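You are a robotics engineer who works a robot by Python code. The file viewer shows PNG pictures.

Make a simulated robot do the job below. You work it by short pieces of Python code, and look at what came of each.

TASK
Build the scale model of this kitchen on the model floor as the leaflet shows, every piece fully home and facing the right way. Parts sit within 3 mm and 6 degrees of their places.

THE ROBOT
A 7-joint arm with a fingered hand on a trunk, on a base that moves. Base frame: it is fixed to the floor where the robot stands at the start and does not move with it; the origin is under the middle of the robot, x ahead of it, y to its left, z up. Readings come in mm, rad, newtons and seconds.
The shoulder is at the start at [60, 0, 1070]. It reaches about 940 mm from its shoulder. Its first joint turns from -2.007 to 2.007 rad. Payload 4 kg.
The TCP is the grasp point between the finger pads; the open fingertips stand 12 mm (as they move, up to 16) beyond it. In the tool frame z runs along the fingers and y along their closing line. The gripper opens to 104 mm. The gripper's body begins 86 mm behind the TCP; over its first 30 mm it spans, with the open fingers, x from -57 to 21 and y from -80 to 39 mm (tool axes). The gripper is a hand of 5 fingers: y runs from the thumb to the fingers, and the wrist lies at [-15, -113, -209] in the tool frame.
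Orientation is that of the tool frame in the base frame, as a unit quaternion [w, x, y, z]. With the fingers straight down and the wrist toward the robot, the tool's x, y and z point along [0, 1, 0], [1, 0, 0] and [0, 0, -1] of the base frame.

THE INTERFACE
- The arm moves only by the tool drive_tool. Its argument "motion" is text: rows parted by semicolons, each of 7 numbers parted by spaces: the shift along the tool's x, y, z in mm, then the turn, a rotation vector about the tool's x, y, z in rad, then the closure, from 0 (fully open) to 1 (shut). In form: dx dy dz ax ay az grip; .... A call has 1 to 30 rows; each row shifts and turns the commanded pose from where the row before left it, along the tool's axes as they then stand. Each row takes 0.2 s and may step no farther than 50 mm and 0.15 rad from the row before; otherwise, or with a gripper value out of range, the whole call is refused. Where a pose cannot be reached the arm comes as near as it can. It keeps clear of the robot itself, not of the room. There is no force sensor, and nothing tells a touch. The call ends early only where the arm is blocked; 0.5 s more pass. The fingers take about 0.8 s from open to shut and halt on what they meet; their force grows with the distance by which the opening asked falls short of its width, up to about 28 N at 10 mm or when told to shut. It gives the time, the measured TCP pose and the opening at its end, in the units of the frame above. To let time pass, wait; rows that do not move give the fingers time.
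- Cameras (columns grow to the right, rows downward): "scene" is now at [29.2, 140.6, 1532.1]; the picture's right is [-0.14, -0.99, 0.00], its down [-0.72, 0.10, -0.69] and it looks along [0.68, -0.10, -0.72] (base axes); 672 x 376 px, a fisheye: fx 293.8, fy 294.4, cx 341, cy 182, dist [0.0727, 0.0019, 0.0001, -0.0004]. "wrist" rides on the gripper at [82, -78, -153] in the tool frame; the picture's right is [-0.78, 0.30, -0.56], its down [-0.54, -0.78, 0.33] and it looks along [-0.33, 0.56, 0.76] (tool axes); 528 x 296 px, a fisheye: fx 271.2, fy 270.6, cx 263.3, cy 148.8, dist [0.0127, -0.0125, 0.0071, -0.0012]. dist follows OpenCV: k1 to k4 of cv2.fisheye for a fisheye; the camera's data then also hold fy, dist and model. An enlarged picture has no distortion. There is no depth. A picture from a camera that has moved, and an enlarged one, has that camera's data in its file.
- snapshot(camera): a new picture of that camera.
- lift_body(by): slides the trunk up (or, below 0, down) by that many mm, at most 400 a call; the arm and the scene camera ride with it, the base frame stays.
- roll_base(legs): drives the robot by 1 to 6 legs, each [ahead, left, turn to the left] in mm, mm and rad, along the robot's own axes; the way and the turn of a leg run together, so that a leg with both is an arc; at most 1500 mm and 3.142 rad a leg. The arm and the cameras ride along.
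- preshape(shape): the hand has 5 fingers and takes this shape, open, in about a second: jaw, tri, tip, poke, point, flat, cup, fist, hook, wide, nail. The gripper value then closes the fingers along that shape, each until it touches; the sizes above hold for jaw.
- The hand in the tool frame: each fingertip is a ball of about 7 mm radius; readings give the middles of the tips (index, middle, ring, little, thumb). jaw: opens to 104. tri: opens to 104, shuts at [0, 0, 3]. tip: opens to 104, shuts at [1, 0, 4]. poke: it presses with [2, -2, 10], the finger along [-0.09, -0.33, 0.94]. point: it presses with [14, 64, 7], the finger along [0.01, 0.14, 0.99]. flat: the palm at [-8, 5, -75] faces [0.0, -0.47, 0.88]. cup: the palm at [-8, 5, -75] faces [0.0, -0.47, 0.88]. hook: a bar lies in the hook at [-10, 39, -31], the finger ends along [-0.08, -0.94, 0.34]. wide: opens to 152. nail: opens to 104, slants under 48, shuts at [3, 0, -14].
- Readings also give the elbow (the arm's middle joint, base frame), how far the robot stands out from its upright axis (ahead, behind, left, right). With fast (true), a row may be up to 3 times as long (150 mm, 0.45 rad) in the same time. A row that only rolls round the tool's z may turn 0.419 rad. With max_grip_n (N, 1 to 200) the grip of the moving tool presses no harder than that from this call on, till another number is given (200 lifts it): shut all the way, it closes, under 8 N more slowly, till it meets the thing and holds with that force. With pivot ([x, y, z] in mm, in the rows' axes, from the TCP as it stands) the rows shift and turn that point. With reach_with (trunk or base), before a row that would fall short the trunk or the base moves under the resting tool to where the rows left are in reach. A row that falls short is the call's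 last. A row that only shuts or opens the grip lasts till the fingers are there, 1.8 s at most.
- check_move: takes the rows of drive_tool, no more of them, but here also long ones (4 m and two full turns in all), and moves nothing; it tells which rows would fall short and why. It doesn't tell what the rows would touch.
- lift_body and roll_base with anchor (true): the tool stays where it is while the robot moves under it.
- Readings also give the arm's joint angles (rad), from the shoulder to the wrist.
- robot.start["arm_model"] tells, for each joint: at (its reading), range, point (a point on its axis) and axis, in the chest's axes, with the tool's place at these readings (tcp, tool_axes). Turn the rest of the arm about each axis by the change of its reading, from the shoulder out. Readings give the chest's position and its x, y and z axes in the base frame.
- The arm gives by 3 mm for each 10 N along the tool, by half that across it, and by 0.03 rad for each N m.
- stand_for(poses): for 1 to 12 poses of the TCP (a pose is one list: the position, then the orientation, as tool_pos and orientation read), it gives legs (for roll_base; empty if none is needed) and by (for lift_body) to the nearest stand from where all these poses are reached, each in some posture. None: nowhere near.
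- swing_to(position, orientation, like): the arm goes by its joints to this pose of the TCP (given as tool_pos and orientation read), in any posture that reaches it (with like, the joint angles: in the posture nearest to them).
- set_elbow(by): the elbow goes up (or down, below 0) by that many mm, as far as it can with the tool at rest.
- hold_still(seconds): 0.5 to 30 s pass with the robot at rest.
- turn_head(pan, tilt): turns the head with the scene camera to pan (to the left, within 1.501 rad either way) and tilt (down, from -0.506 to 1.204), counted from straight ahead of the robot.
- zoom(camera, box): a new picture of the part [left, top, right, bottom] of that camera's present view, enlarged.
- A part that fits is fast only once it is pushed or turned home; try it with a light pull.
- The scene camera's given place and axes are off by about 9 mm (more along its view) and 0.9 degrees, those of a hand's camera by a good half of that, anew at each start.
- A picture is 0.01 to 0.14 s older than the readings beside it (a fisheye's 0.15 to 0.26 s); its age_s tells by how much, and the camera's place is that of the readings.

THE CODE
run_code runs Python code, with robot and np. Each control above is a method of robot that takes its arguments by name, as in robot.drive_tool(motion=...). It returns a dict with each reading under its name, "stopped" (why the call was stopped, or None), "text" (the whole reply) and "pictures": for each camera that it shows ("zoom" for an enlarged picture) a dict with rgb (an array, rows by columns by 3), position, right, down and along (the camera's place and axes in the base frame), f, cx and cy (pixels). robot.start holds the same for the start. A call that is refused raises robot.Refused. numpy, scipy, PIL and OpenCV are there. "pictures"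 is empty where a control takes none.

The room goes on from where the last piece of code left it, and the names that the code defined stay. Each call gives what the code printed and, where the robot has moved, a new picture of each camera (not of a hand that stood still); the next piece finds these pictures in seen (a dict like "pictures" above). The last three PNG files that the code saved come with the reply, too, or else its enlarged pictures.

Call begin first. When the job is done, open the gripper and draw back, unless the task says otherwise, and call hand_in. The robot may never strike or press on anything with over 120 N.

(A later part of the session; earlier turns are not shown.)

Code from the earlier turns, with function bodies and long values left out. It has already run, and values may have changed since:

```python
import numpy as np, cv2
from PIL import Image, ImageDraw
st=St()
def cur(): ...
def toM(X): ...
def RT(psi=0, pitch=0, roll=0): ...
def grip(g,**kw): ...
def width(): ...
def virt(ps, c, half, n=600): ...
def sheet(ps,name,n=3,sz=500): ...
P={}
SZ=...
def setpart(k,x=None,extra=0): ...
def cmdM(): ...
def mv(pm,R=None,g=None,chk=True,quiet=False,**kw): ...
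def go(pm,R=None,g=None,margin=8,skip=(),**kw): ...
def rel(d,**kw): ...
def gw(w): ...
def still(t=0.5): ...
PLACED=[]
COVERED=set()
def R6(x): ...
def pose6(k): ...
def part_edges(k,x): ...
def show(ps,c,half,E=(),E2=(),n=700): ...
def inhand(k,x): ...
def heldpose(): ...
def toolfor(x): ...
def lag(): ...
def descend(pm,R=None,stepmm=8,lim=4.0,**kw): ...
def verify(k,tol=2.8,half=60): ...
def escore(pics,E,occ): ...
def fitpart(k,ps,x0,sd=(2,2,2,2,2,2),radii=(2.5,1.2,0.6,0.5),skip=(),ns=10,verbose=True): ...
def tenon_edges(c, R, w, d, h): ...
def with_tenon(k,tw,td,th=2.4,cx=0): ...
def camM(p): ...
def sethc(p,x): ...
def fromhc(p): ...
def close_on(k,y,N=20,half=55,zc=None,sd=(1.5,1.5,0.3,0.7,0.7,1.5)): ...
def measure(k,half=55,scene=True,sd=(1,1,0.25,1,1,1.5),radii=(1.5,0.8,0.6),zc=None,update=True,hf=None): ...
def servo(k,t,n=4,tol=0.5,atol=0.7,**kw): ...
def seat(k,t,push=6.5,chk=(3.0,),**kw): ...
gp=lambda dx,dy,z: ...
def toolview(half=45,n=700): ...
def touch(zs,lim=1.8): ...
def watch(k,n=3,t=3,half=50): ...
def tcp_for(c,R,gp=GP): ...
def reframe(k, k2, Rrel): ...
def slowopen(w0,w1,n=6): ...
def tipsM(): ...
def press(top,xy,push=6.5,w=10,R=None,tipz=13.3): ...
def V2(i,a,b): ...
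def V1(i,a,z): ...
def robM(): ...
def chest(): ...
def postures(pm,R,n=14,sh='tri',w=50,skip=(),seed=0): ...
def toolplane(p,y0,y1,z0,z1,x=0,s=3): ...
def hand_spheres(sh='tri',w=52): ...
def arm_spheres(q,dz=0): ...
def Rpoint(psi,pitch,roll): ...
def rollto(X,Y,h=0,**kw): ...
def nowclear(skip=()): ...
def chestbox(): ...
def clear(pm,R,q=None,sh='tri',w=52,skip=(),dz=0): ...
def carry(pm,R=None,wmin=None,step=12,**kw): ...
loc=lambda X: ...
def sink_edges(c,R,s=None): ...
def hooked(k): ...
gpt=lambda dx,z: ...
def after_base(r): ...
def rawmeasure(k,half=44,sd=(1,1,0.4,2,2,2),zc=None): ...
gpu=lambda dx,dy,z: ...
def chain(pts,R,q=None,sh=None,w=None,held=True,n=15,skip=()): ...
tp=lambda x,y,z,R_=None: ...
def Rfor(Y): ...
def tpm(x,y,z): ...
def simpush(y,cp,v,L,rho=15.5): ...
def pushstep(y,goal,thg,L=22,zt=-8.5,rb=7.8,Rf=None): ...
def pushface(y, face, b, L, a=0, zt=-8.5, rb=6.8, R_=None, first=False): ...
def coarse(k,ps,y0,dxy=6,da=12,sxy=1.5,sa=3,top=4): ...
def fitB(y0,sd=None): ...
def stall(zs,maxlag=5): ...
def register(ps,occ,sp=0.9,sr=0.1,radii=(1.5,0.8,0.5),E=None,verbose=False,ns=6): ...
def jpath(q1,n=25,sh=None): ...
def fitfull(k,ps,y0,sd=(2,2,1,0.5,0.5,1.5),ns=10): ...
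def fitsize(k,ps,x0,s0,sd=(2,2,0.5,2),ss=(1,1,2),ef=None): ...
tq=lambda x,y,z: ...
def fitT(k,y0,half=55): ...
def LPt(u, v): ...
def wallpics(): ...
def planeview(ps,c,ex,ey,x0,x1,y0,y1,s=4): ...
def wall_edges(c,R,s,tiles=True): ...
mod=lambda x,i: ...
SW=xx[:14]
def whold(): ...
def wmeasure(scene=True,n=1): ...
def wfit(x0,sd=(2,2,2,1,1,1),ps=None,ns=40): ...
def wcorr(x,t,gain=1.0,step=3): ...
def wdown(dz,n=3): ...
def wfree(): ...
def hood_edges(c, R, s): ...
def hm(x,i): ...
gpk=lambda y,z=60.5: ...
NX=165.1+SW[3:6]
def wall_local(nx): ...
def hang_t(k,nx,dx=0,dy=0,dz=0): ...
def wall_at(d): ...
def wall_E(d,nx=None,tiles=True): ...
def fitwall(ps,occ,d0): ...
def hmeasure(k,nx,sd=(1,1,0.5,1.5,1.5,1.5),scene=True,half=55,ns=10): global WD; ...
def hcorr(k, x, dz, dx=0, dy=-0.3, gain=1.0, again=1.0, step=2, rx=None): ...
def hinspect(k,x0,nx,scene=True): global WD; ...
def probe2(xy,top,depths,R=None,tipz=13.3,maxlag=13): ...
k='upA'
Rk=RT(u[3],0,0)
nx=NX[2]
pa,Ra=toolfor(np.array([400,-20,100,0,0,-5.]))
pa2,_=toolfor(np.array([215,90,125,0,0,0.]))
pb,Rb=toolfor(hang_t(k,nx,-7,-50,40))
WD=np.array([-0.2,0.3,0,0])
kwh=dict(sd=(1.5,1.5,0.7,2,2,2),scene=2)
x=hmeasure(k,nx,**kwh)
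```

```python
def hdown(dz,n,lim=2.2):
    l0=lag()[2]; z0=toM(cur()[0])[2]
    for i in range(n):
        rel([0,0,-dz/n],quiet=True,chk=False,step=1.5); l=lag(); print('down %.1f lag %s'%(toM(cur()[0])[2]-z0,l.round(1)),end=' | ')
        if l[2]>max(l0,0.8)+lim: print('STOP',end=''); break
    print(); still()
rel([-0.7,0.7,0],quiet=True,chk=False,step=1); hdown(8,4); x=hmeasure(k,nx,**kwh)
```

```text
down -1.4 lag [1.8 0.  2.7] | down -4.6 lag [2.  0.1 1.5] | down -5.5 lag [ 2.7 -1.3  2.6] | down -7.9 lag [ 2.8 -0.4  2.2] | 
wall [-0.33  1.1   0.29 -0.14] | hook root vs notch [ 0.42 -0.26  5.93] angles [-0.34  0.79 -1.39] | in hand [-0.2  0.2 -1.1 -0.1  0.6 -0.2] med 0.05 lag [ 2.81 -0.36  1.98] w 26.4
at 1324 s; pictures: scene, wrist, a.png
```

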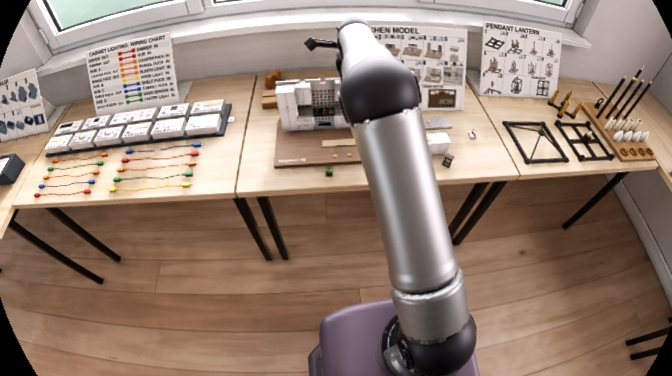

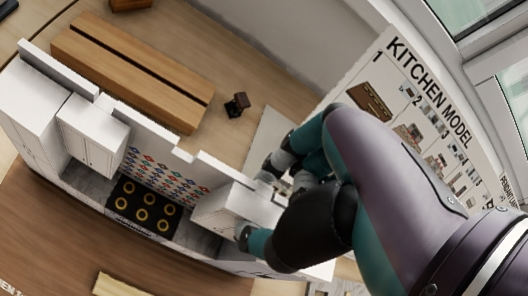

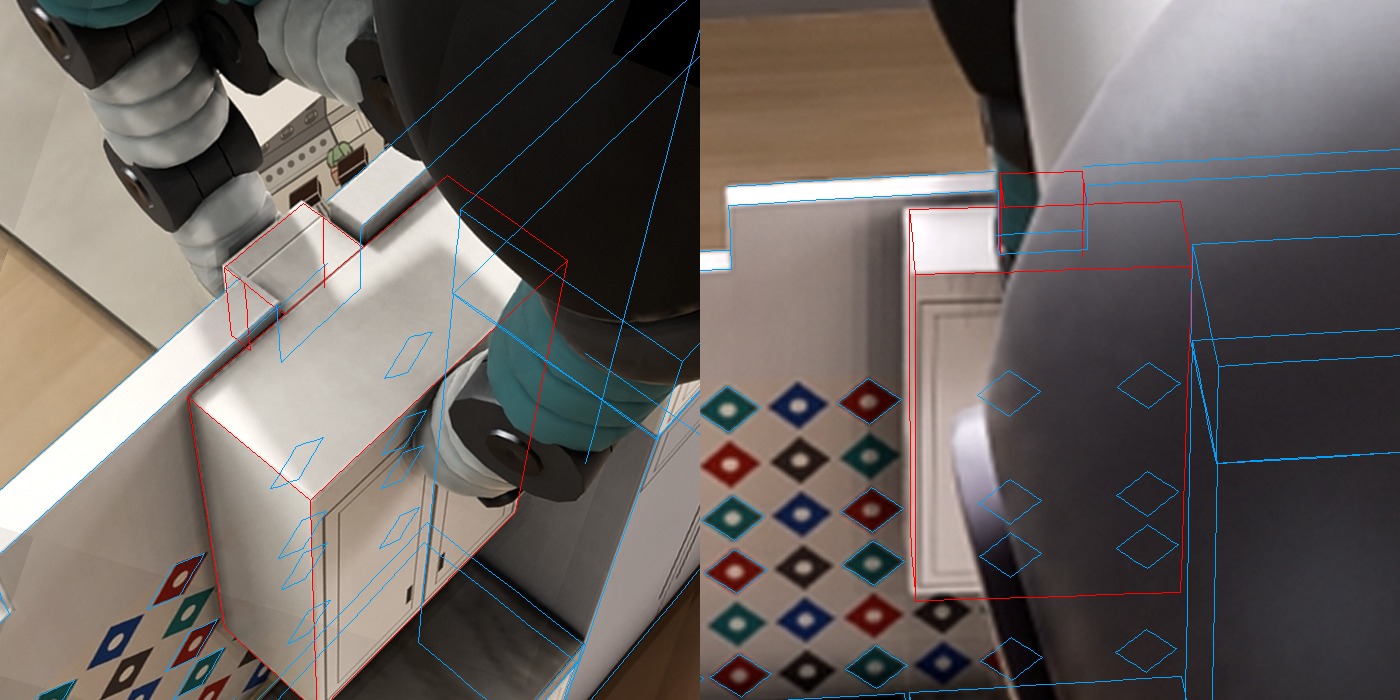

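```python
rel([0,-0.8,0],quiet=True,chk=False,step=1); hdown(10.5,7,lim=2.8); rel([0,0,2],quiet=True,chk=False,step=1); still(); x=hmeasure(k,nx,sd=(1.5,1.5,1.5,2,2,2),scene=2)
if hmeasure.e[2]>2.5: raise RuntimeError('not down')
slowopen(22,46,n=7); xA=x.copy(); st.hold=None; setpart(k,np.r_[220.3,173.2,88.4,0,SZ[k]])
rel([0,0,45],step=8,quiet=True,chk=False)
Rp=RT(90,0,0); go([nx,150,225],Rp,quiet=True); grip(gw(8),max_grip_n=28); still()
probe2([275,165],155,[-1,1,3,5],Rp,maxlag=8)
probe2([nx-2,170.5],155,[-2,-0.5,1,2.5,4,5.5,7],Rp,maxlag=8.5)
rel([10,-15,20],quiet=True); grip(gw(60)); still(); xA=hinspect(k,xA,nx)
```

```text
down -0.9 lag [2.2 0.3 2.6] | down -4.8 lag [ 1.7 -0.8  0.2] | down -5.1 lag [ 1.6 -0.9  1.4] | down -5.8 lag [1.9 0.6 2.2] | down -6.0 lag [2.5 0.9 3.5] | down -6.2 lag [2.3 0.8 4.8] | down -7.2 lag [ 0.2 -0.1  5.3] | STOP
wall [-0.69  0.72  0.24  0.09] | hook root vs notch [ 0.37 -0.12 -1.59] angles [-0.4   0.11 -1.71] | in hand [ 1.4  0.3 -0.3  0.  -0.8 -0.3] med 0.04 lag [ 2.02 -1.01  2.78] w 27.5
Traceback (most recent call last):
  File "code226", line 6, in <module>
    Rp=RT(90,0,0); go([nx,150,225],Rp,quiet=True); grip(gw(8),max_grip_n=28); still()
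                   ~~^^^^^^^^^^^^^^^^^^^^^^^^^^^^
RuntimeError: not moved: would fall short: row 6 (row 6: joint 4 at its end (1 is at the shoulder); short by 7.0 mm and 0.279 rad; the last pose is in reach with the trunk moved by 150.0 mm; with reach_with the robot looks for a place from which the rows are in reach)
fingertips at the last pose, as now bent (base frame): [[747.0, -15.0, 959.0], [763.0, -46.0, 1011.0], [780.0, -45.0, 1019.0], [792.0, -43.0, 1025.0], [762.0, -74.0, 960.0]]
at 1336 s; pictures: scene, wrist, a.png
```

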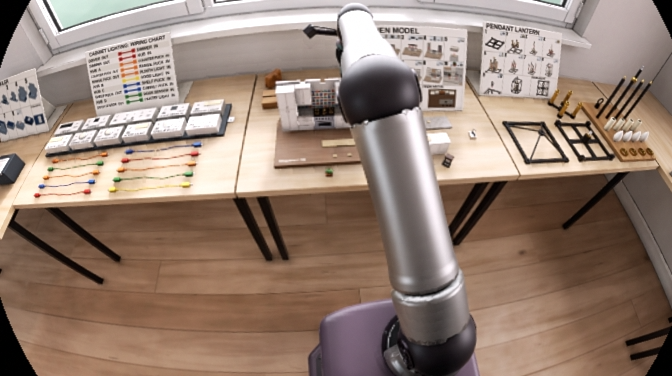

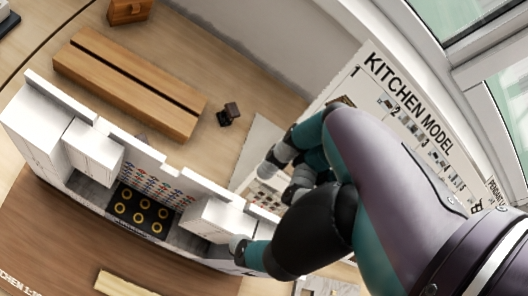

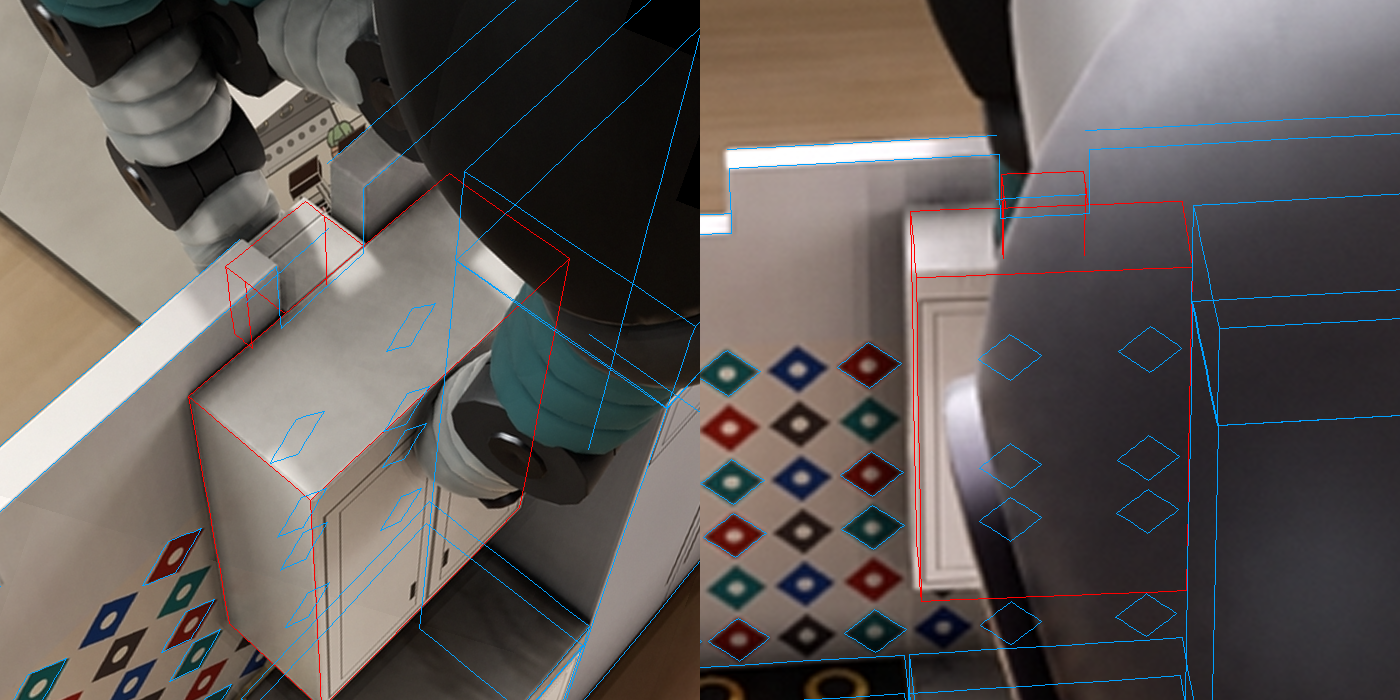

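```python
go([250,120,225],RT(0),quiet=True); still(); xA=hinspect(k,xA,nx); PLACED.append(k); COVERED.add(k)
go([300,-20,260],RT(0),quiet=True); after_base(robot.lift_body(by=310)); rollto(255,-185,0.3)
k='hood'; u=P[k]; yh=pose6(k); GH=np.array([0,14.8-21.6-1.5+ (21.6+1.5+10.6)/2,52-8]); print(GH)
res=[]
for ro in (-20,-10,0,10,20):
    R_=RT(u[3]+180,0,ro); pg=tcp_for(yh[:3]+R6(yh)@GH,R_); print(ro,pg,clear(pg,R_,None,'tip',48,skip=('hood',))[:3],[(a[0],a[2]) for a in postures(pg,R_,n=4,sh='tip')[:1]])
print(np.array(st.r['joint angles']),cmdM())
```

```text
fit upA [219.2  171.96  90.1    0.95  -0.02  -1.45] n 493 med 0.12 score 3.24
wall [-0.48  1.88 -0.63 -0.1 ] hook root [219.4  180.73 158.25] vs notch [-0.47 -0.8   0.42]
base [ 296.04 -587.      0.62] chest [ 297.93 -589.25  526.03] tcp [301.92 -18.16 571.63] w 43.7
base [ 261.29 -196.89    0.62] chest [ 257.37 -196.08  525.83] tcp [263.16 373.2  572.63] w 43.7
[ 0.    8.55 44.  ]
-20 [-28.15 448.01  29.58] [(36.6, 'fing', 'table'), (37.6, 'thumb', 'table'), (46.5, 'thumb', 'holder')] [(32.7, array([-0.24,  1.58,  0.34,  1.08, -2.85,  0.2 ,  1.86]))]
-10 [-27.8  448.54  29.7 ] [(36.6, 'fing', 'table'), (37.5, 'thumb', 'table'), (49.0, 'thumb', 'holder')] [(32.5, array([-0.15,  1.61,  0.42,  1.  , -2.74, -0.  ,  1.73]))]
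0 [-27.44 449.08  29.7 ] [(36.5, 'fing', 'table'), (37.5, 'thumb', 'table'), (41.4, 'palm', 'roomwall')] [(32.4, array([-0.25,  1.61,  0.15,  0.87, -2.1 , -0.33,  1.43]))]
10 [-27.08 449.61  29.59] [(28.8, 'wrist', 'sill'), (29.9, 'palm', 'roomwall'), (36.5, 'fing', 'table')] [(24.2, array([-0.22,  1.69,  0.13,  0.7 , -2.25, -0.56,  1.68]))]
20 [-26.74 450.12  29.37] [(10.5, 'wrist', 'sill'), (19.8, 'palm', 'roomwall'), (28.3, 'curl', 'roomwall')] [(9.8, array([-0.18,  1.82,  0.18,  0.44,  0.74,  0.8 , -1.25]))]
[-0.35  0.18 -0.48  1.66  0.2   0.68 -0.19] [263.16 373.2  572.63]
at 1346 s; pictures: scene, wrist, a.png
```

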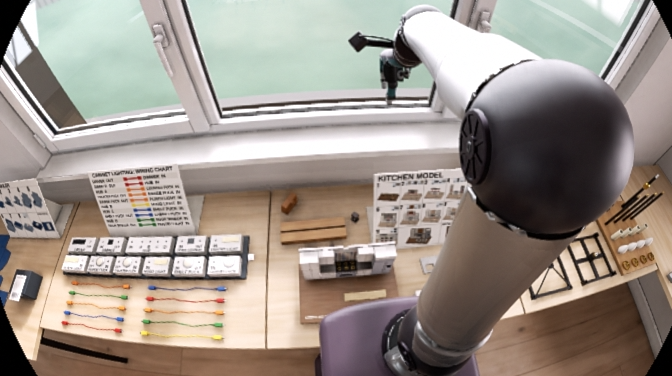

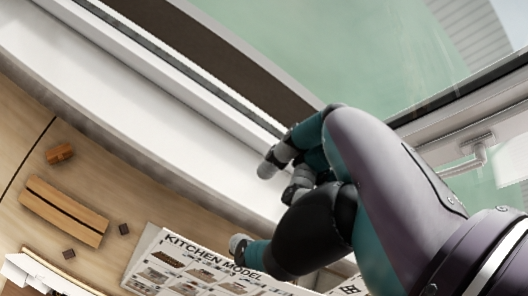

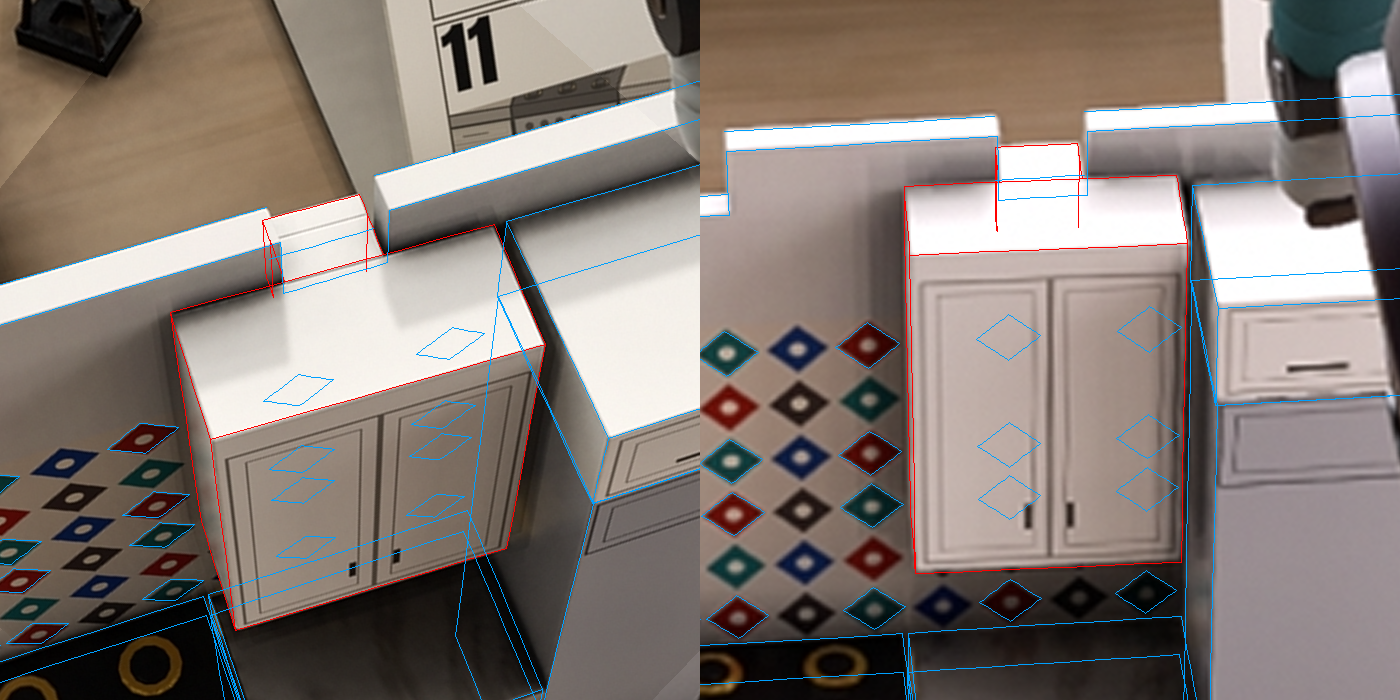

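```python
Rk=RT(u[3]+180,0,0); pg=tcp_for(yh[:3]+R6(yh)@GH,Rk); grip(gw(50)); still()
WP=[[60,350,400],[-25,410,230],[-27,440,80],pg]
qh=chain([cmdM()]+WP,[st.cmd[1],RT(30),Rk,Rk,Rk],held=False)
print('carry'); chain([pg,[-27,440,80],[-10,400,230],[100,250,260],[160,178,230],[160,178,190],[160,178,153]],[Rk,Rk,Rk,RT(120),RT(179),RT(179),RT(179)],q=qh,held=False,w=28)
for a in postures([160,178,160],RT(180),n=20,sh='tip')[:6]: print(a)
```

```text
[ 60. 350. 400.] e 0.000 [(175.2, 'fing', 'window'), (185.1, 'palm', 'window'), (188.1, 'curl', 'window')] held None q [-0.3   0.45  0.    1.84  0.54  0.25 -0.7 ]
[-25. 410. 230.] e 0.000 [(70.0, 'curl', 'sill'), (73.3, 'fing', 'sill'), (90.4, 'palm', 'sill')] held None q [-0.08  1.07  0.39  1.41  0.42  0.23 -1.16]
[-27. 440.  80.] e 0.000 [(6.9, 'palm', 'sill'), (14.3, 'curl', 'sill'), (34.8, 'fing', 'hood')] held None q [-0.09  1.5   0.44  1.06  0.36  0.19 -1.29]
[-27.44 449.08  29.7 ] e 0.000 [(0.2, 'fing', 'hood'), (17.3, 'thumb', 'hood'), (18.7, 'curl', 'hood')] held None q [-0.11  1.65  0.45  0.88  0.35  0.23 -1.32]
carry
[-27. 440.  80.] e 0.000 [(-2.9, 'fing', 'hood'), (9.7, 'thumb', 'hood'), (11.8, 'palm', 'sill')] held None q [-0.09  1.5   0.44  1.06  0.36  0.19 -1.29]
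[-10. 400. 230.] e 0.000 [(7.8, 'palm', 'sill'), (16.1, 'curl', 'sill'), (48.4, 'fing', 'hood')] held None q [-0.03  1.06  0.43  1.47  0.41  0.2  -1.2 ]
[100. 250. 260.] e 0.000 [(87.0, 'curl', 'sill'), (96.0, 'fing', 'wall'), (99.8, 'fing', 'sill')] held None q [ 0.37  1.    0.7   1.69  0.03  0.85 -1.97]
[160. 178. 230.] e 0.000 [(53.8, 'thumb', 'wall'), (56.6, 'fing', 'wall'), (71.1, 'fing', 'upB')] held None q [ 0.28  1.05  0.69  1.74 -0.41  1.19 -2.51]
[160. 178. 190.] e 0.000 [(15.9, 'thumb', 'wall'), (23.7, 'fing', 'wall'), (41.1, 'fing', 'upA')] held None q [ 0.25  1.14  0.64  1.71 -0.45  1.13 -2.51]
[160. 178. 153.] e 0.000 [(4.3, 'thumb', 'wall'), (12.2, 'curl', 'wall'), (17.3, 'fing', 'wall')] held None q [ 0.22  1.23  0.61  1.67 -0.49  1.09 -2.51]
(32.8, ('upper', 'chest'), array([-0.55,  1.13, -0.39,  1.67,  0.57,  1.13,  2.96]), array([ 88., 132., 675.]))
(32.8, ('upper', 'chest'), array([-0.21,  1.08,  0.05,  1.67,  0.13,  1.02, -2.99]), array([190., 165., 692.]))
(32.8, ('upper', 'chest'), array([-0.52,  1.12, -0.35,  1.67,  0.53,  1.12,  2.99]), array([ 98., 136., 679.]))
(32.8, ('upper', 'chest'), array([-0.9 ,  1.38, -0.89,  1.67,  1.04,  1.44,  2.66]), array([-15.,  74., 592.]))
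(32.8, ('upper', 'chest'), array([ 0.31,  1.28,  0.74,  1.67,  2.51, -1.16,  0.72]), array([357., 184., 626.]))
(32.8, ('upper', 'chest'), array([-0.89,  1.36, -0.86,  1.67,  1.02,  1.42,  2.67]), array([-11.,  78., 598.]))
at 1347 s; pictures: scene, wrist
```

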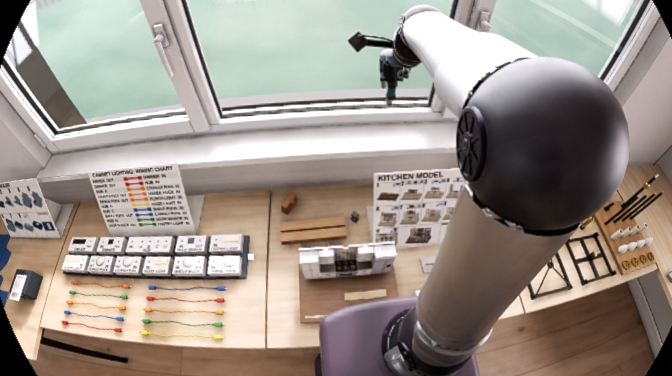

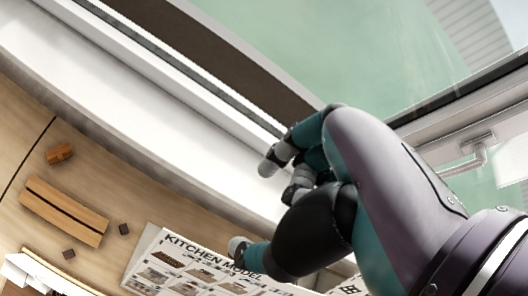

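```python
Rk=RT(u[3]+180,5,0); GH=np.array([0,8.6,44.0]); pg=tcp_for(yh[:3]+R6(yh)@GH,Rk)
WP=[[60,350,400],[-20,395,230],[-25,412,100],[-26,428,62],[pg[0],pg[1]-3,54]]; RS=[RT(30)]+[Rk]*4
chain([cmdM()]+WP+[pg],[st.cmd[1]]+RS+[Rk],held=False)
for p,R_ in zip(WP,RS): go(p,R_,quiet=True,step=25,margin=11); print(lag(),nowclear()[:2])
y=verify(k,tol=7); verify.I.save('a.png'); print(tipsM()[[0,4]].mean(0), y[:3]+R6(y)@GH)
```

```text
[ 60. 350. 400.] e 0.000 [(175.2, 'fing', 'window'), (185.1, 'palm', 'window'), (188.1, 'curl', 'window')] held None q [-0.3   0.45  0.    1.84  0.54  0.25 -0.7 ]
[-20. 395. 230.] e 0.000 [(83.8, 'curl', 'sill'), (88.9, 'fing', 'sill'), (102.1, 'palm', 'sill')] held None q [ 0.09  1.11  0.59  1.53  0.35  0.09 -1.25]
[-25. 412. 100.] e 0.000 [(35.5, 'palm', 'sill'), (40.6, 'curl', 'sill'), (57.5, 'fing', 'hood')] held None q [ 0.08  1.48  0.64  1.28  0.25  0.03 -1.36]
[-26. 428.  62.] e 0.000 [(19.5, 'fing', 'hood'), (30.7, 'palm', 'sill'), (36.1, 'thumb', 'hood')] held None q [ 0.06  1.6   0.64  1.12  0.23  0.08 -1.39]
[-27.13 445.87  54.  ] e 0.000 [(12.3, 'fing', 'hood'), (22.7, 'thumb', 'hood'), (30.1, 'palm', 'sill')] held None q [ 0.03  1.63  0.63  1.02  0.23  0.14 -1.38]
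[-27.13 448.87  29.69] e 0.000 [(0.1, 'fing', 'hood'), (17.3, 'thumb', 'hood'), (19.3, 'curl', 'hood')] held None q [ 0.01  1.71  0.64  0.93  0.22  0.16 -1.4 ]
[ 0.41  1.48 -0.87] [(189.5, 'palm', 'window'), (193.5, 'curl', 'window')]
[ 0.37 -0.53  0.93] [(84.8, 'curl', 'sill'), (89.5, 'fing', 'sill')]
[-1.2  -0.72  2.03] [(35.9, 'palm', 'sill'), (40.7, 'curl', 'sill')]
[-1.   -0.39 -0.07] [(19.3, 'fing', 'hood'), (34.6, 'palm', 'sill')]
[-0.09 -1.26 -0.77] [(11.3, 'fing', 'hood'), (23.0, 'thumb', 'hood')]
fit hood [ -34.54  454.73  -18.13    0.      0.   -124.11] n 241 med 0.09 score 2.16
[-26.73 444.52  49.9 ] [-27.42 449.91  25.87]
at 1356 s; pictures: scene, wrist, a.png
```

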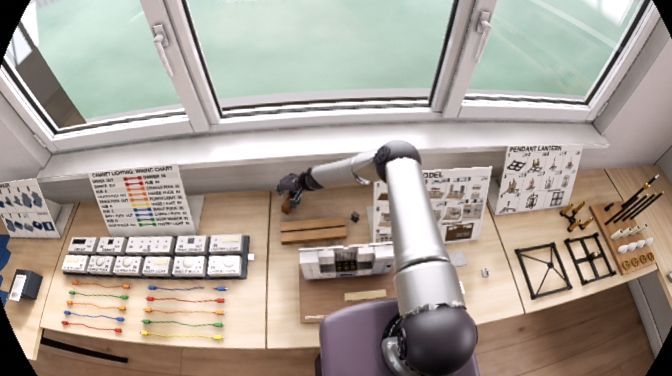

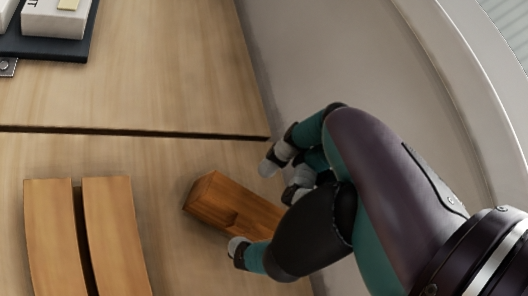

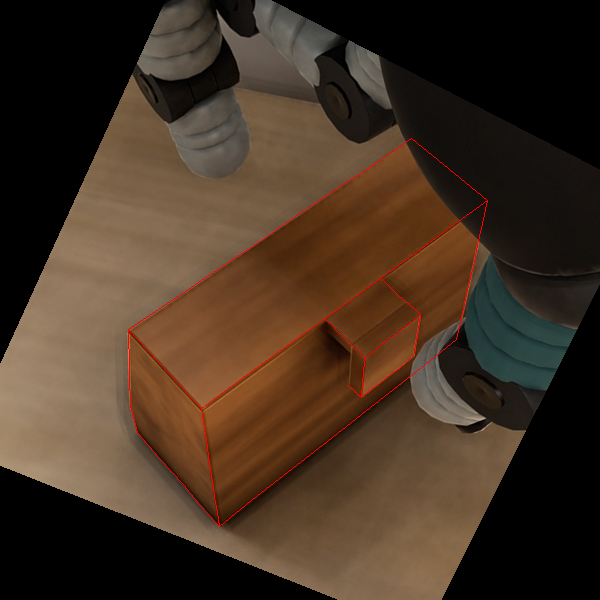

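```python
pg=cmdM()+(np.array([-27.4,449.9,25.9])-tipsM()[[0,4]].mean(0))+lag()*0.4; mv([pg[0],pg[1],50],quiet=True,chk=False,step=3); descend(pg,Rk,stepmm=7); print(tipsM()[[0,4]],tipsM()[[0,4]].mean(0))
x=close_on(k,y,N=12,zc=30,half=60); I1=close_on.I
rel([0,0,9],step=3,quiet=True,chk=False); kwr=dict(half=60,zc=30,sd=(1.5,1.5,0.5,2,2,2))
for i in range(3): still(2 if i else 0.5); x=rawmeasure(k,**kwr); print(width(),np.array(st.r['fingertips'])[[0,4]].tolist())
sheet([I1,rawmeasure.I],'a.png',2,600)
```

```text
down at [-26.9  451.76  27.73] lag [ 1.03  0.95 -2.  ]
[[-52.67 469.57  26.43]
 [  0.36 433.43  22.18]] [-26.15 451.5   24.3 ]
w 26.2 [[-0.8, 18.5, 4.3], [-7.9, -4.4, -56.8], [-25.1, -6.1, -63.4], [-36.1, -6.7, -69.2], [-0.3, -24.7, 4.1]]
fit hood [ -33.6   453.12  -18.41    0.26   -0.31 -123.8 ] n 190 med 0.07 score 2.27
fit hood [ -34.84  452.1   -10.11    0.4    -0.13 -123.69] n 200 med 0.03 score 2.45
26.2 [[-0.8, 18.5, 4.3], [-0.3, -24.7, 4.1]]
fit hood [ -34.9   452.17  -10.38    0.43   -0.16 -123.64] n 201 med 0.03 score 2.54
26.2 [[-0.8, 18.5, 4.3], [-0.3, -24.7, 4.1]]
fit hood [ -34.89  452.15  -10.34    0.42   -0.16 -123.66] n 201 med 0.03 score 2.59
26.2 [[-0.8, 18.5, 4.3], [-0.3, -24.7, 4.1]]
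at 1367 s; pictures: scene, wrist, a.png
```

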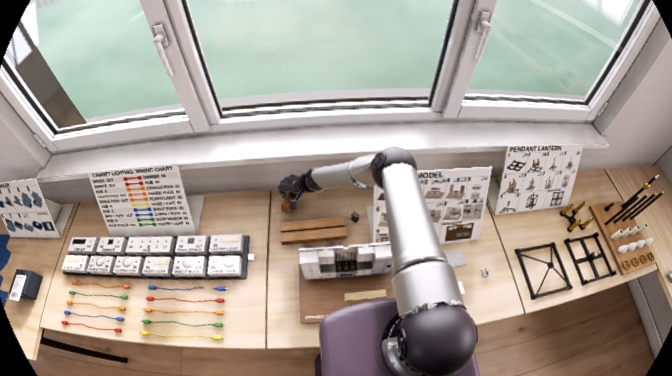

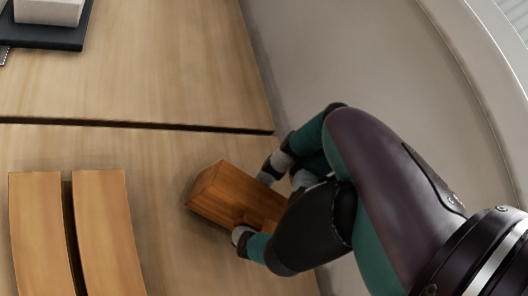

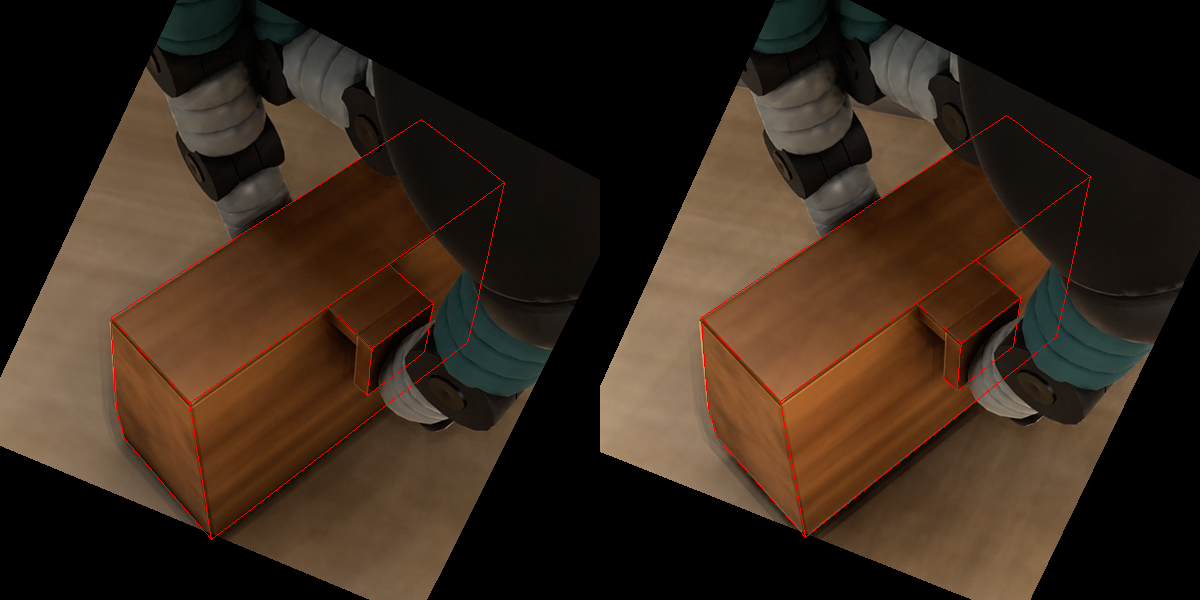

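```python
inhand(k,x-np.r_[lag(),0,0,0]); nx=NX[1]; pb,Rb=toolfor(hang_t(k,nx,0,-5,82)); pc,_=toolfor(hang_t(k,nx,0,-4,62)); Rm_=RT(120,5,0)
WP=[[-26,430,62],[-25,412,100],[-20,395,230],[90,270,255],pb,pc]; RS=[Rk,Rk,Rk,Rm_,Rb,Rb]
chain([cmdM()]+WP,[Rk]+RS)
for p,R_ in zip(WP,RS): carry(p,R_,quiet=True,step=14,margin=10); print(lag(),width(),np.array(st.r['joint angles']))
still(); WD=np.array([-0.3,0.5,-0.2,0]); x=hmeasure(k,nx,half=60,**kwh)
```

```text
[-26. 430.  62.] e 0.000 [(33.0, 'palm', 'sill'), (47.6, 'curl', 'sill'), (50.6, 'palm', 'roomwall')] held (19.3, 'holder') q [ 0.06  1.6   0.65  1.12  0.15  0.07 -1.32]
[-25. 412. 100.] e 0.000 [(29.6, 'palm', 'sill'), (39.3, 'curl', 'sill'), (62.9, 'thumb', 'holder')] held (19.5, 'holder') q [ 0.09  1.48  0.65  1.29  0.18  0.02 -1.29]
[-20. 395. 230.] e 0.000 [(37.4, 'palm', 'sill'), (41.3, 'curl', 'sill'), (72.1, 'fing', 'sill')] held (54.1, 'holder') q [ 0.09  1.11  0.61  1.54  0.28  0.08 -1.18]
[ 90. 270. 255.] e 0.000 [(91.2, 'curl', 'sill'), (104.4, 'fing', 'sill'), (105.1, 'fing', 'wall')] held (55.7, 'wall') q [ 0.45  1.15  0.84  1.59 -0.11  0.93 -1.89]
[157.19 168.18 233.54] e 0.000 [(54.4, 'thumb', 'wall'), (62.8, 'fing', 'wall'), (73.3, 'thumb', 'upB')] held (18.2, 'wall') q [ 0.36  1.16  0.83  1.71 -0.5   1.33 -2.42]
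[157.19 169.18 213.54] e 0.000 [(34.4, 'thumb', 'wall'), (47.9, 'fing', 'wall'), (56.1, 'thumb', 'upB')] held (2.2, 'wall') q [ 0.34  1.2   0.8   1.69 -0.52  1.3  -2.43]
[ 0.83  1.06 -0.87] 26.2 [ 0.06  1.6   0.65  1.13  0.15  0.07 -1.31]
[ 0.9   1.   -1.87] 26.2 [ 0.08  1.48  0.64  1.28  0.17  0.02 -1.28]
[0.31 2.8  0.93] 26.2 [ 0.09  1.11  0.6   1.52  0.24  0.08 -1.14]
[ 0.91  1.9  -0.37] 26.1 [ 0.45  1.15  0.85  1.58 -0.12  0.94 -1.88]
[-0.38  1.78  0.99] 26.1 [ 0.36  1.16  0.84  1.7  -0.5   1.34 -2.42]
[-0.35  1.29 -0.21] 26.1 [ 0.35  1.21  0.81  1.68 -0.53  1.31 -2.42]
wall [-0.35  0.73 -0.33  0.02] | hook root vs notch [-1.7  -5.44 62.36] angles [0.38 0.68 0.1 ] | in hand [-0.3  0.2  0.1  0.6  1.   0.3] med 0.10 lag [ 0.04  1.19 -0.01] w 26.1
at 1383 s; pictures: scene, wrist, a.png
```

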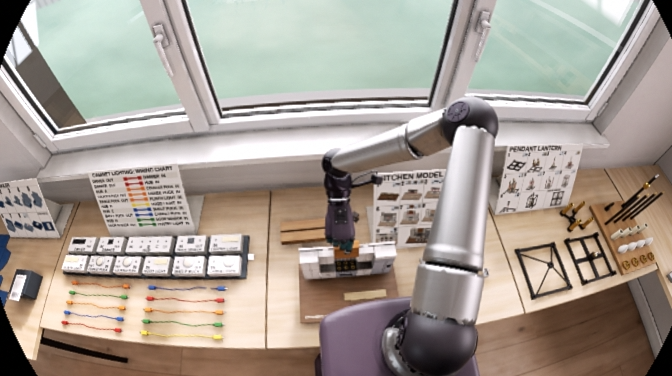

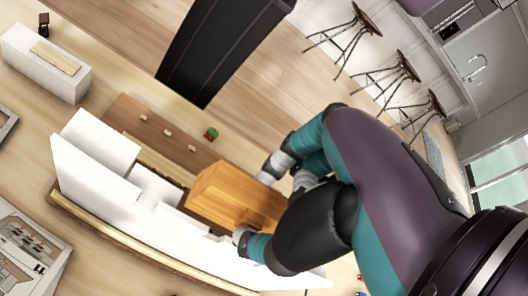

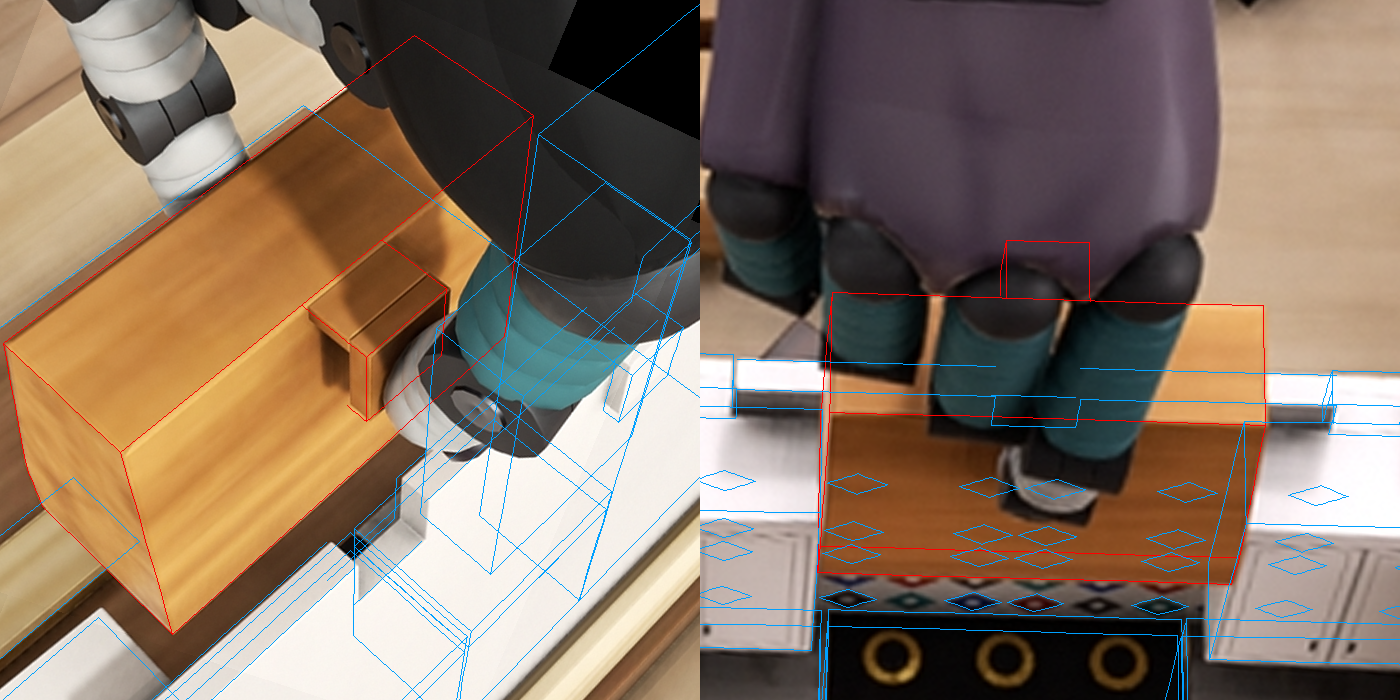

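```python
pw=hmeasure.pw; print(register.x)
EL=[e for e in wall_E(WD,tiles=False)]; En=part_edges('upA',pose6('upA'))+part_edges('upB',pose6('upB'))+part_edges('top',pose6('top'))
sheet([show(pw,np.array([190,186,160.]),60,En,EL,800),Image.fromarray(virt(pw,np.array([190,186,160.]),60,800)['rgb'])],'a.png',2,800)
```

```text
[-3.91  4.57  1.41 -0.26 -0.27  0.04]
at 1383 s; pictures: a.png
```

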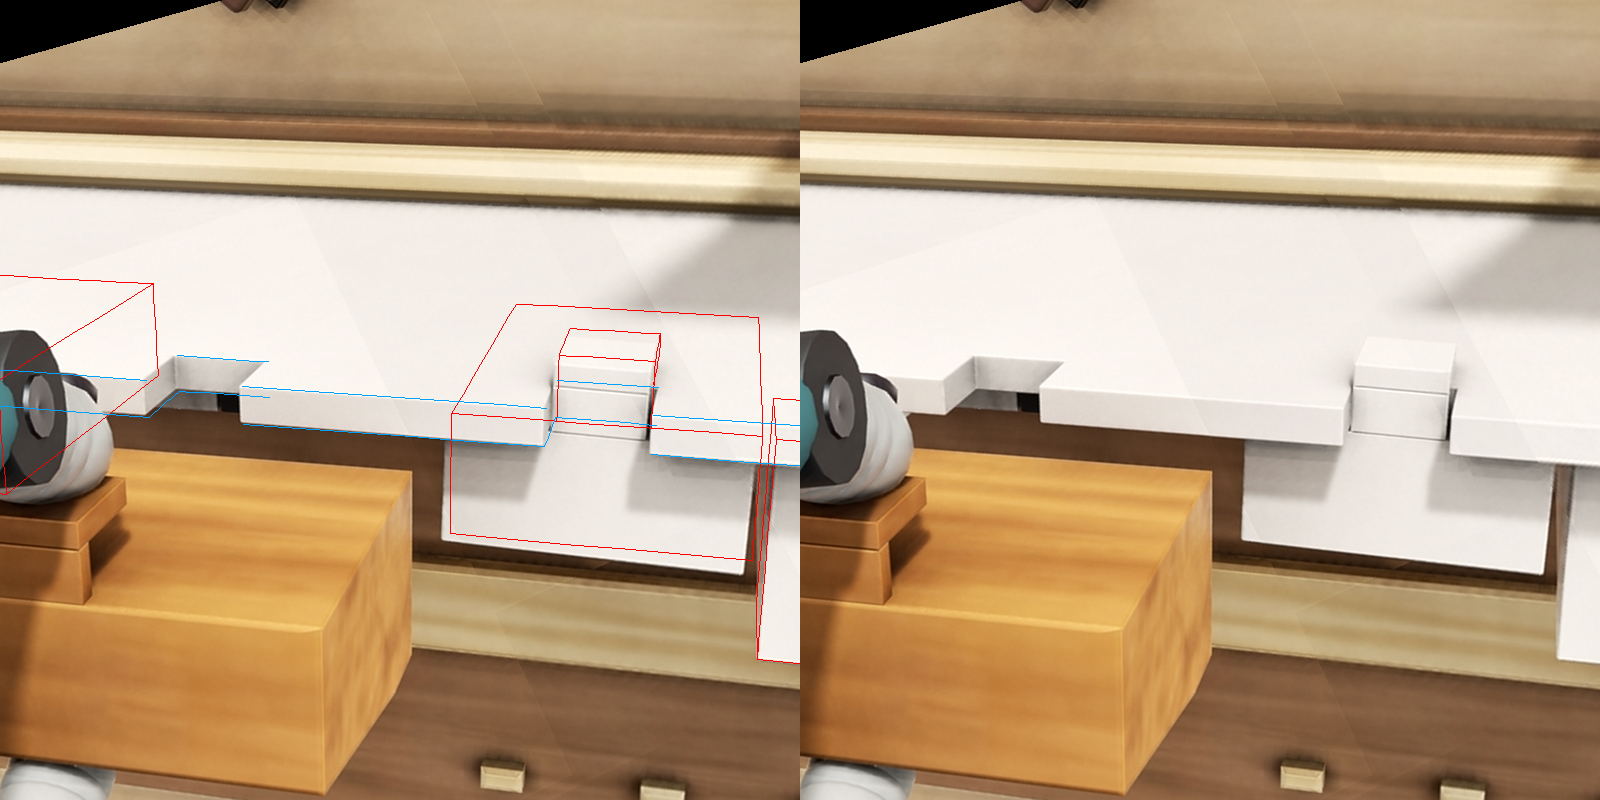

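```python
for kk in ('upA','upB'): PLACED.remove(kk)
setpart('upA',np.r_[219.4,172.3,88.4,-1,SZ['upA']]); setpart('upB',np.r_[98.9,172.6,88.4,0,SZ['upB']])
hcorr(k,x,57,dx=-0.4,dy=-3,rx=0); x=hmeasure(k,nx,half=60,**kwh)
```

```text
wall [-1.05  0.59 -0.31  0.09] | hook root vs notch [ 0.81 -3.18 57.1 ] angles [ 0.09 -0.49 -2.  ] | in hand [ 0.8  0.1  0.1  0.3 -0.7 -2.1] med 0.09 lag [-0.33  2.47  1.61] w 26.9
at 1385 s; pictures: scene, wrist, a.png
```

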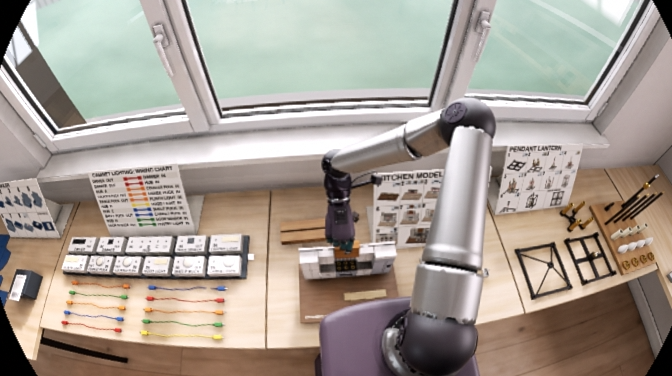

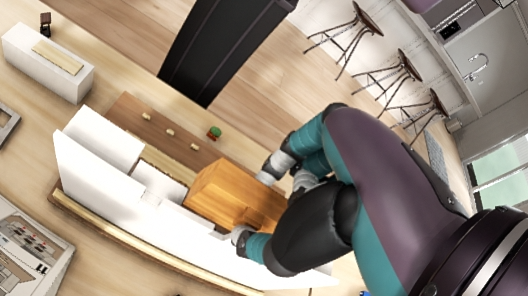

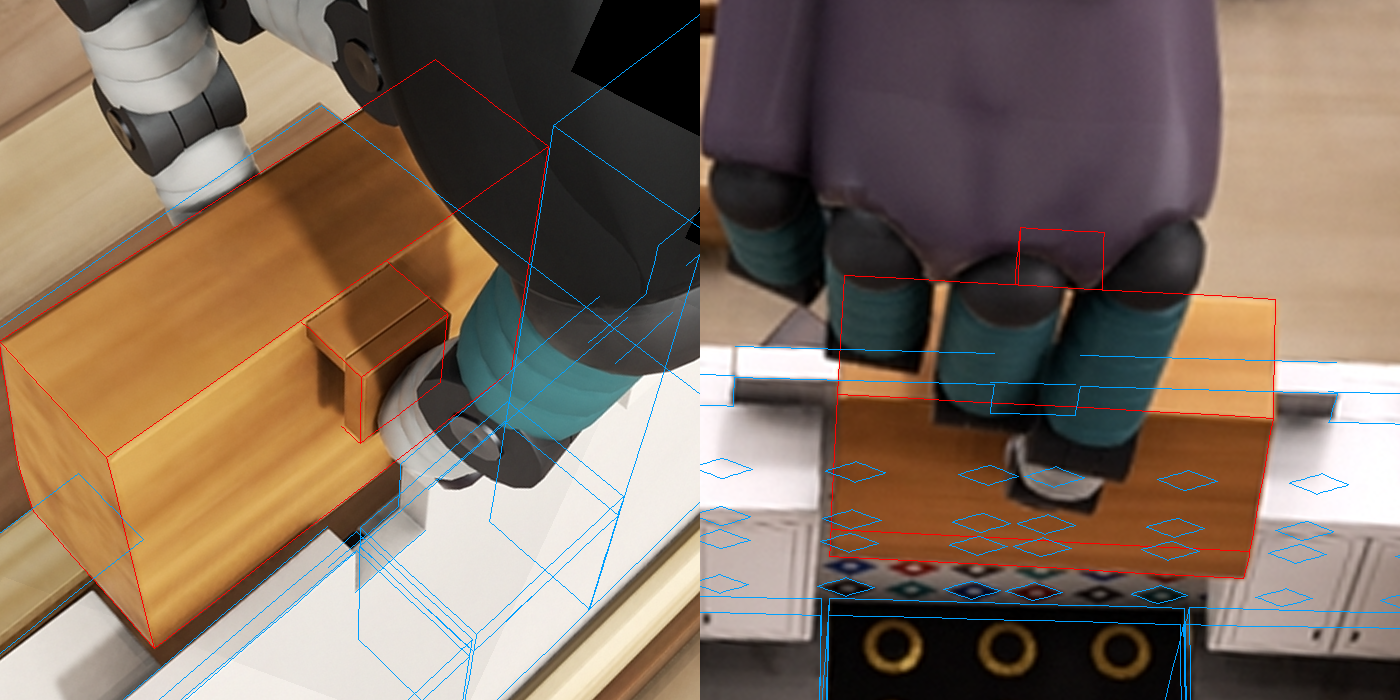

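```python
hcorr(k,x,55,dx=0.1,dy=-2.5,gain=0.9,again=0.8,rx=0); hdown(12,4,lim=2); x=hmeasure(k,nx,half=60,**kwh)
```

```text
down -3.8 lag [0.5 2.6 0.6] | down -6.8 lag [-0.9  0.8  0.6] | down -9.1 lag [0.2 1.6 1.3] | down -13.8 lag [ 0.5  1.8 -0.4] | 
wall [-0.27  0.61 -0.32 -0.02] | hook root vs notch [-1.54 -2.9  42.41] angles [-0.95  0.97  1.46] | in hand [-0.9 -0.7 -0.4 -1.2  1.1  1.9] med 0.11 lag [ 0.39  1.82 -0.51] w 26.4
at 1390 s; pictures: scene, wrist, a.png
```

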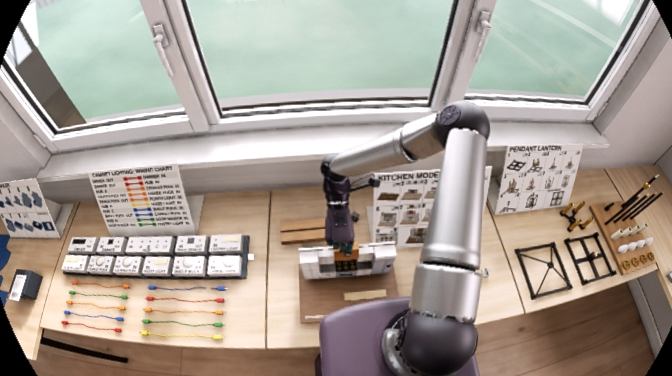

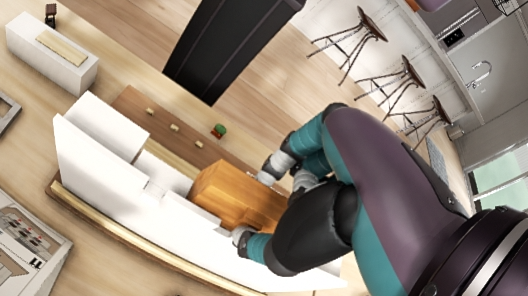

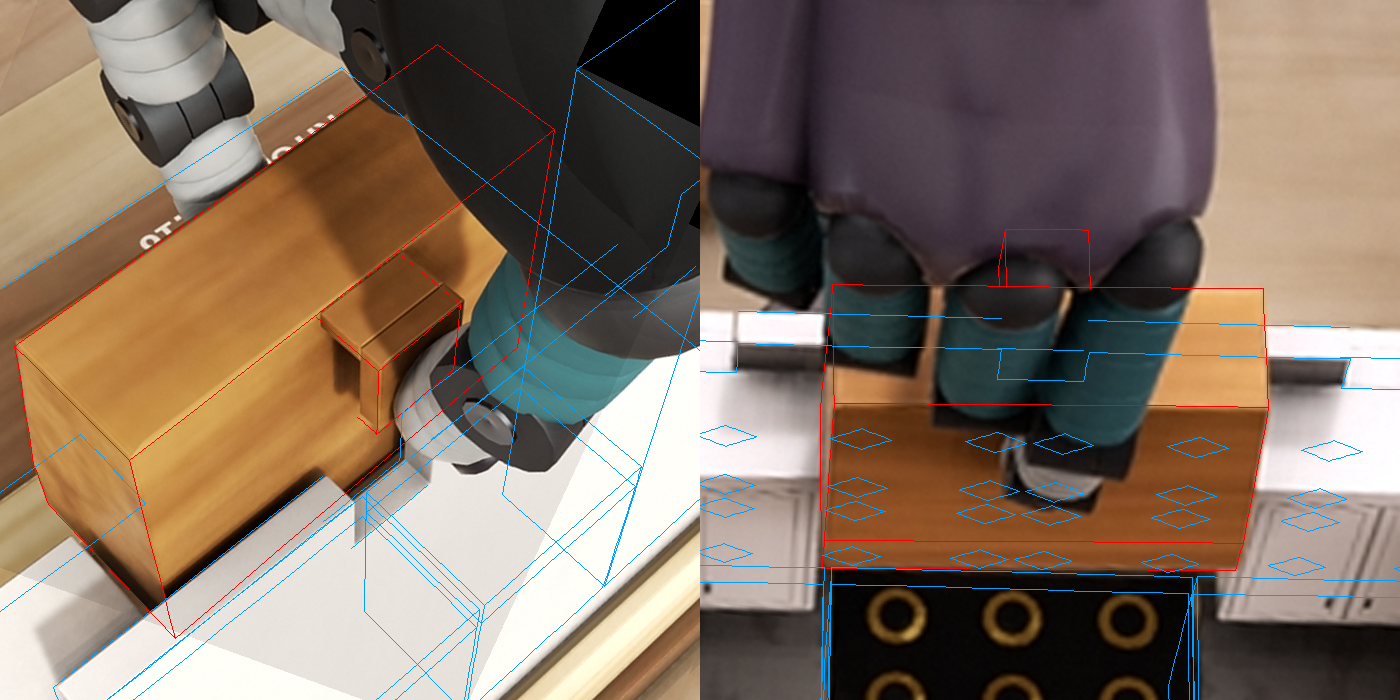

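```python
_we0=wall_edges
def wall_E(d,nx=None,tiles=True):
    x=wall_at(d); R=R6(x); E=[e for e in _we0(x[:3],R,SW,tiles) if e[4]!='b']; ex,ey,ez=R.T; H=SW[1]
    for n_ in SW[3:6]:
        for s_ in (-1,1):
            a=lambda y_,z_: x[:3]+R@[n_+s_*SW[6]/2,y_*SW[2]/2,z_]
            E+=[(a(1,H-SW[7]),a(1,H),-s_*ex,ey,'n'),(a(-1,H),a(1,H),-s_*ex,ez,'n')]
    return E
hcorr(k,x,30,dx=-0.4,dy=-0.8,gain=0.9,again=0.6,rx=-0.4); x=hmeasure(k,nx,half=60,**kwh)
hcorr(k,x,16,dx=0,dy=-0.3,gain=0.7,again=0.5,rx=-0.4); x=hmeasure(k,nx,half=60,**kwh)
pz=hmeasure.pw[-1:]; I=show(hmeasure.pw,np.array([nx,188,165.]),22,part_edges(k,x),wall_E(WD,tiles=False),800); sheet([I,Image.fromarray(virt(hmeasure.pw,np.array([nx,188,165.]),22,800)['rgb'])],'b.png',2,800)
```

```text
wall [-0.19  0.58 -0.3  -0.07] | hook root vs notch [-0.67 -1.08 30.84] angles [-0.6   0.32  0.55] | in hand [ 0.1  0.1 -0.1  0.2 -0.2 -0. ] med 0.11 lag [0.91 0.68 0.14] w 26.4
wall [-0.11  0.97 -0.37 -0.06] | hook root vs notch [-0.29 -0.43 16.12] angles [-0.83  0.06  0.75] | in hand [ 0.1 -0.1  0.4 -0.2 -0.3  0.2] med 0.13 lag [-0.41  0.42  2.49] w 26.4
at 1395 s; pictures: scene, wrist, a.png, b.png
```

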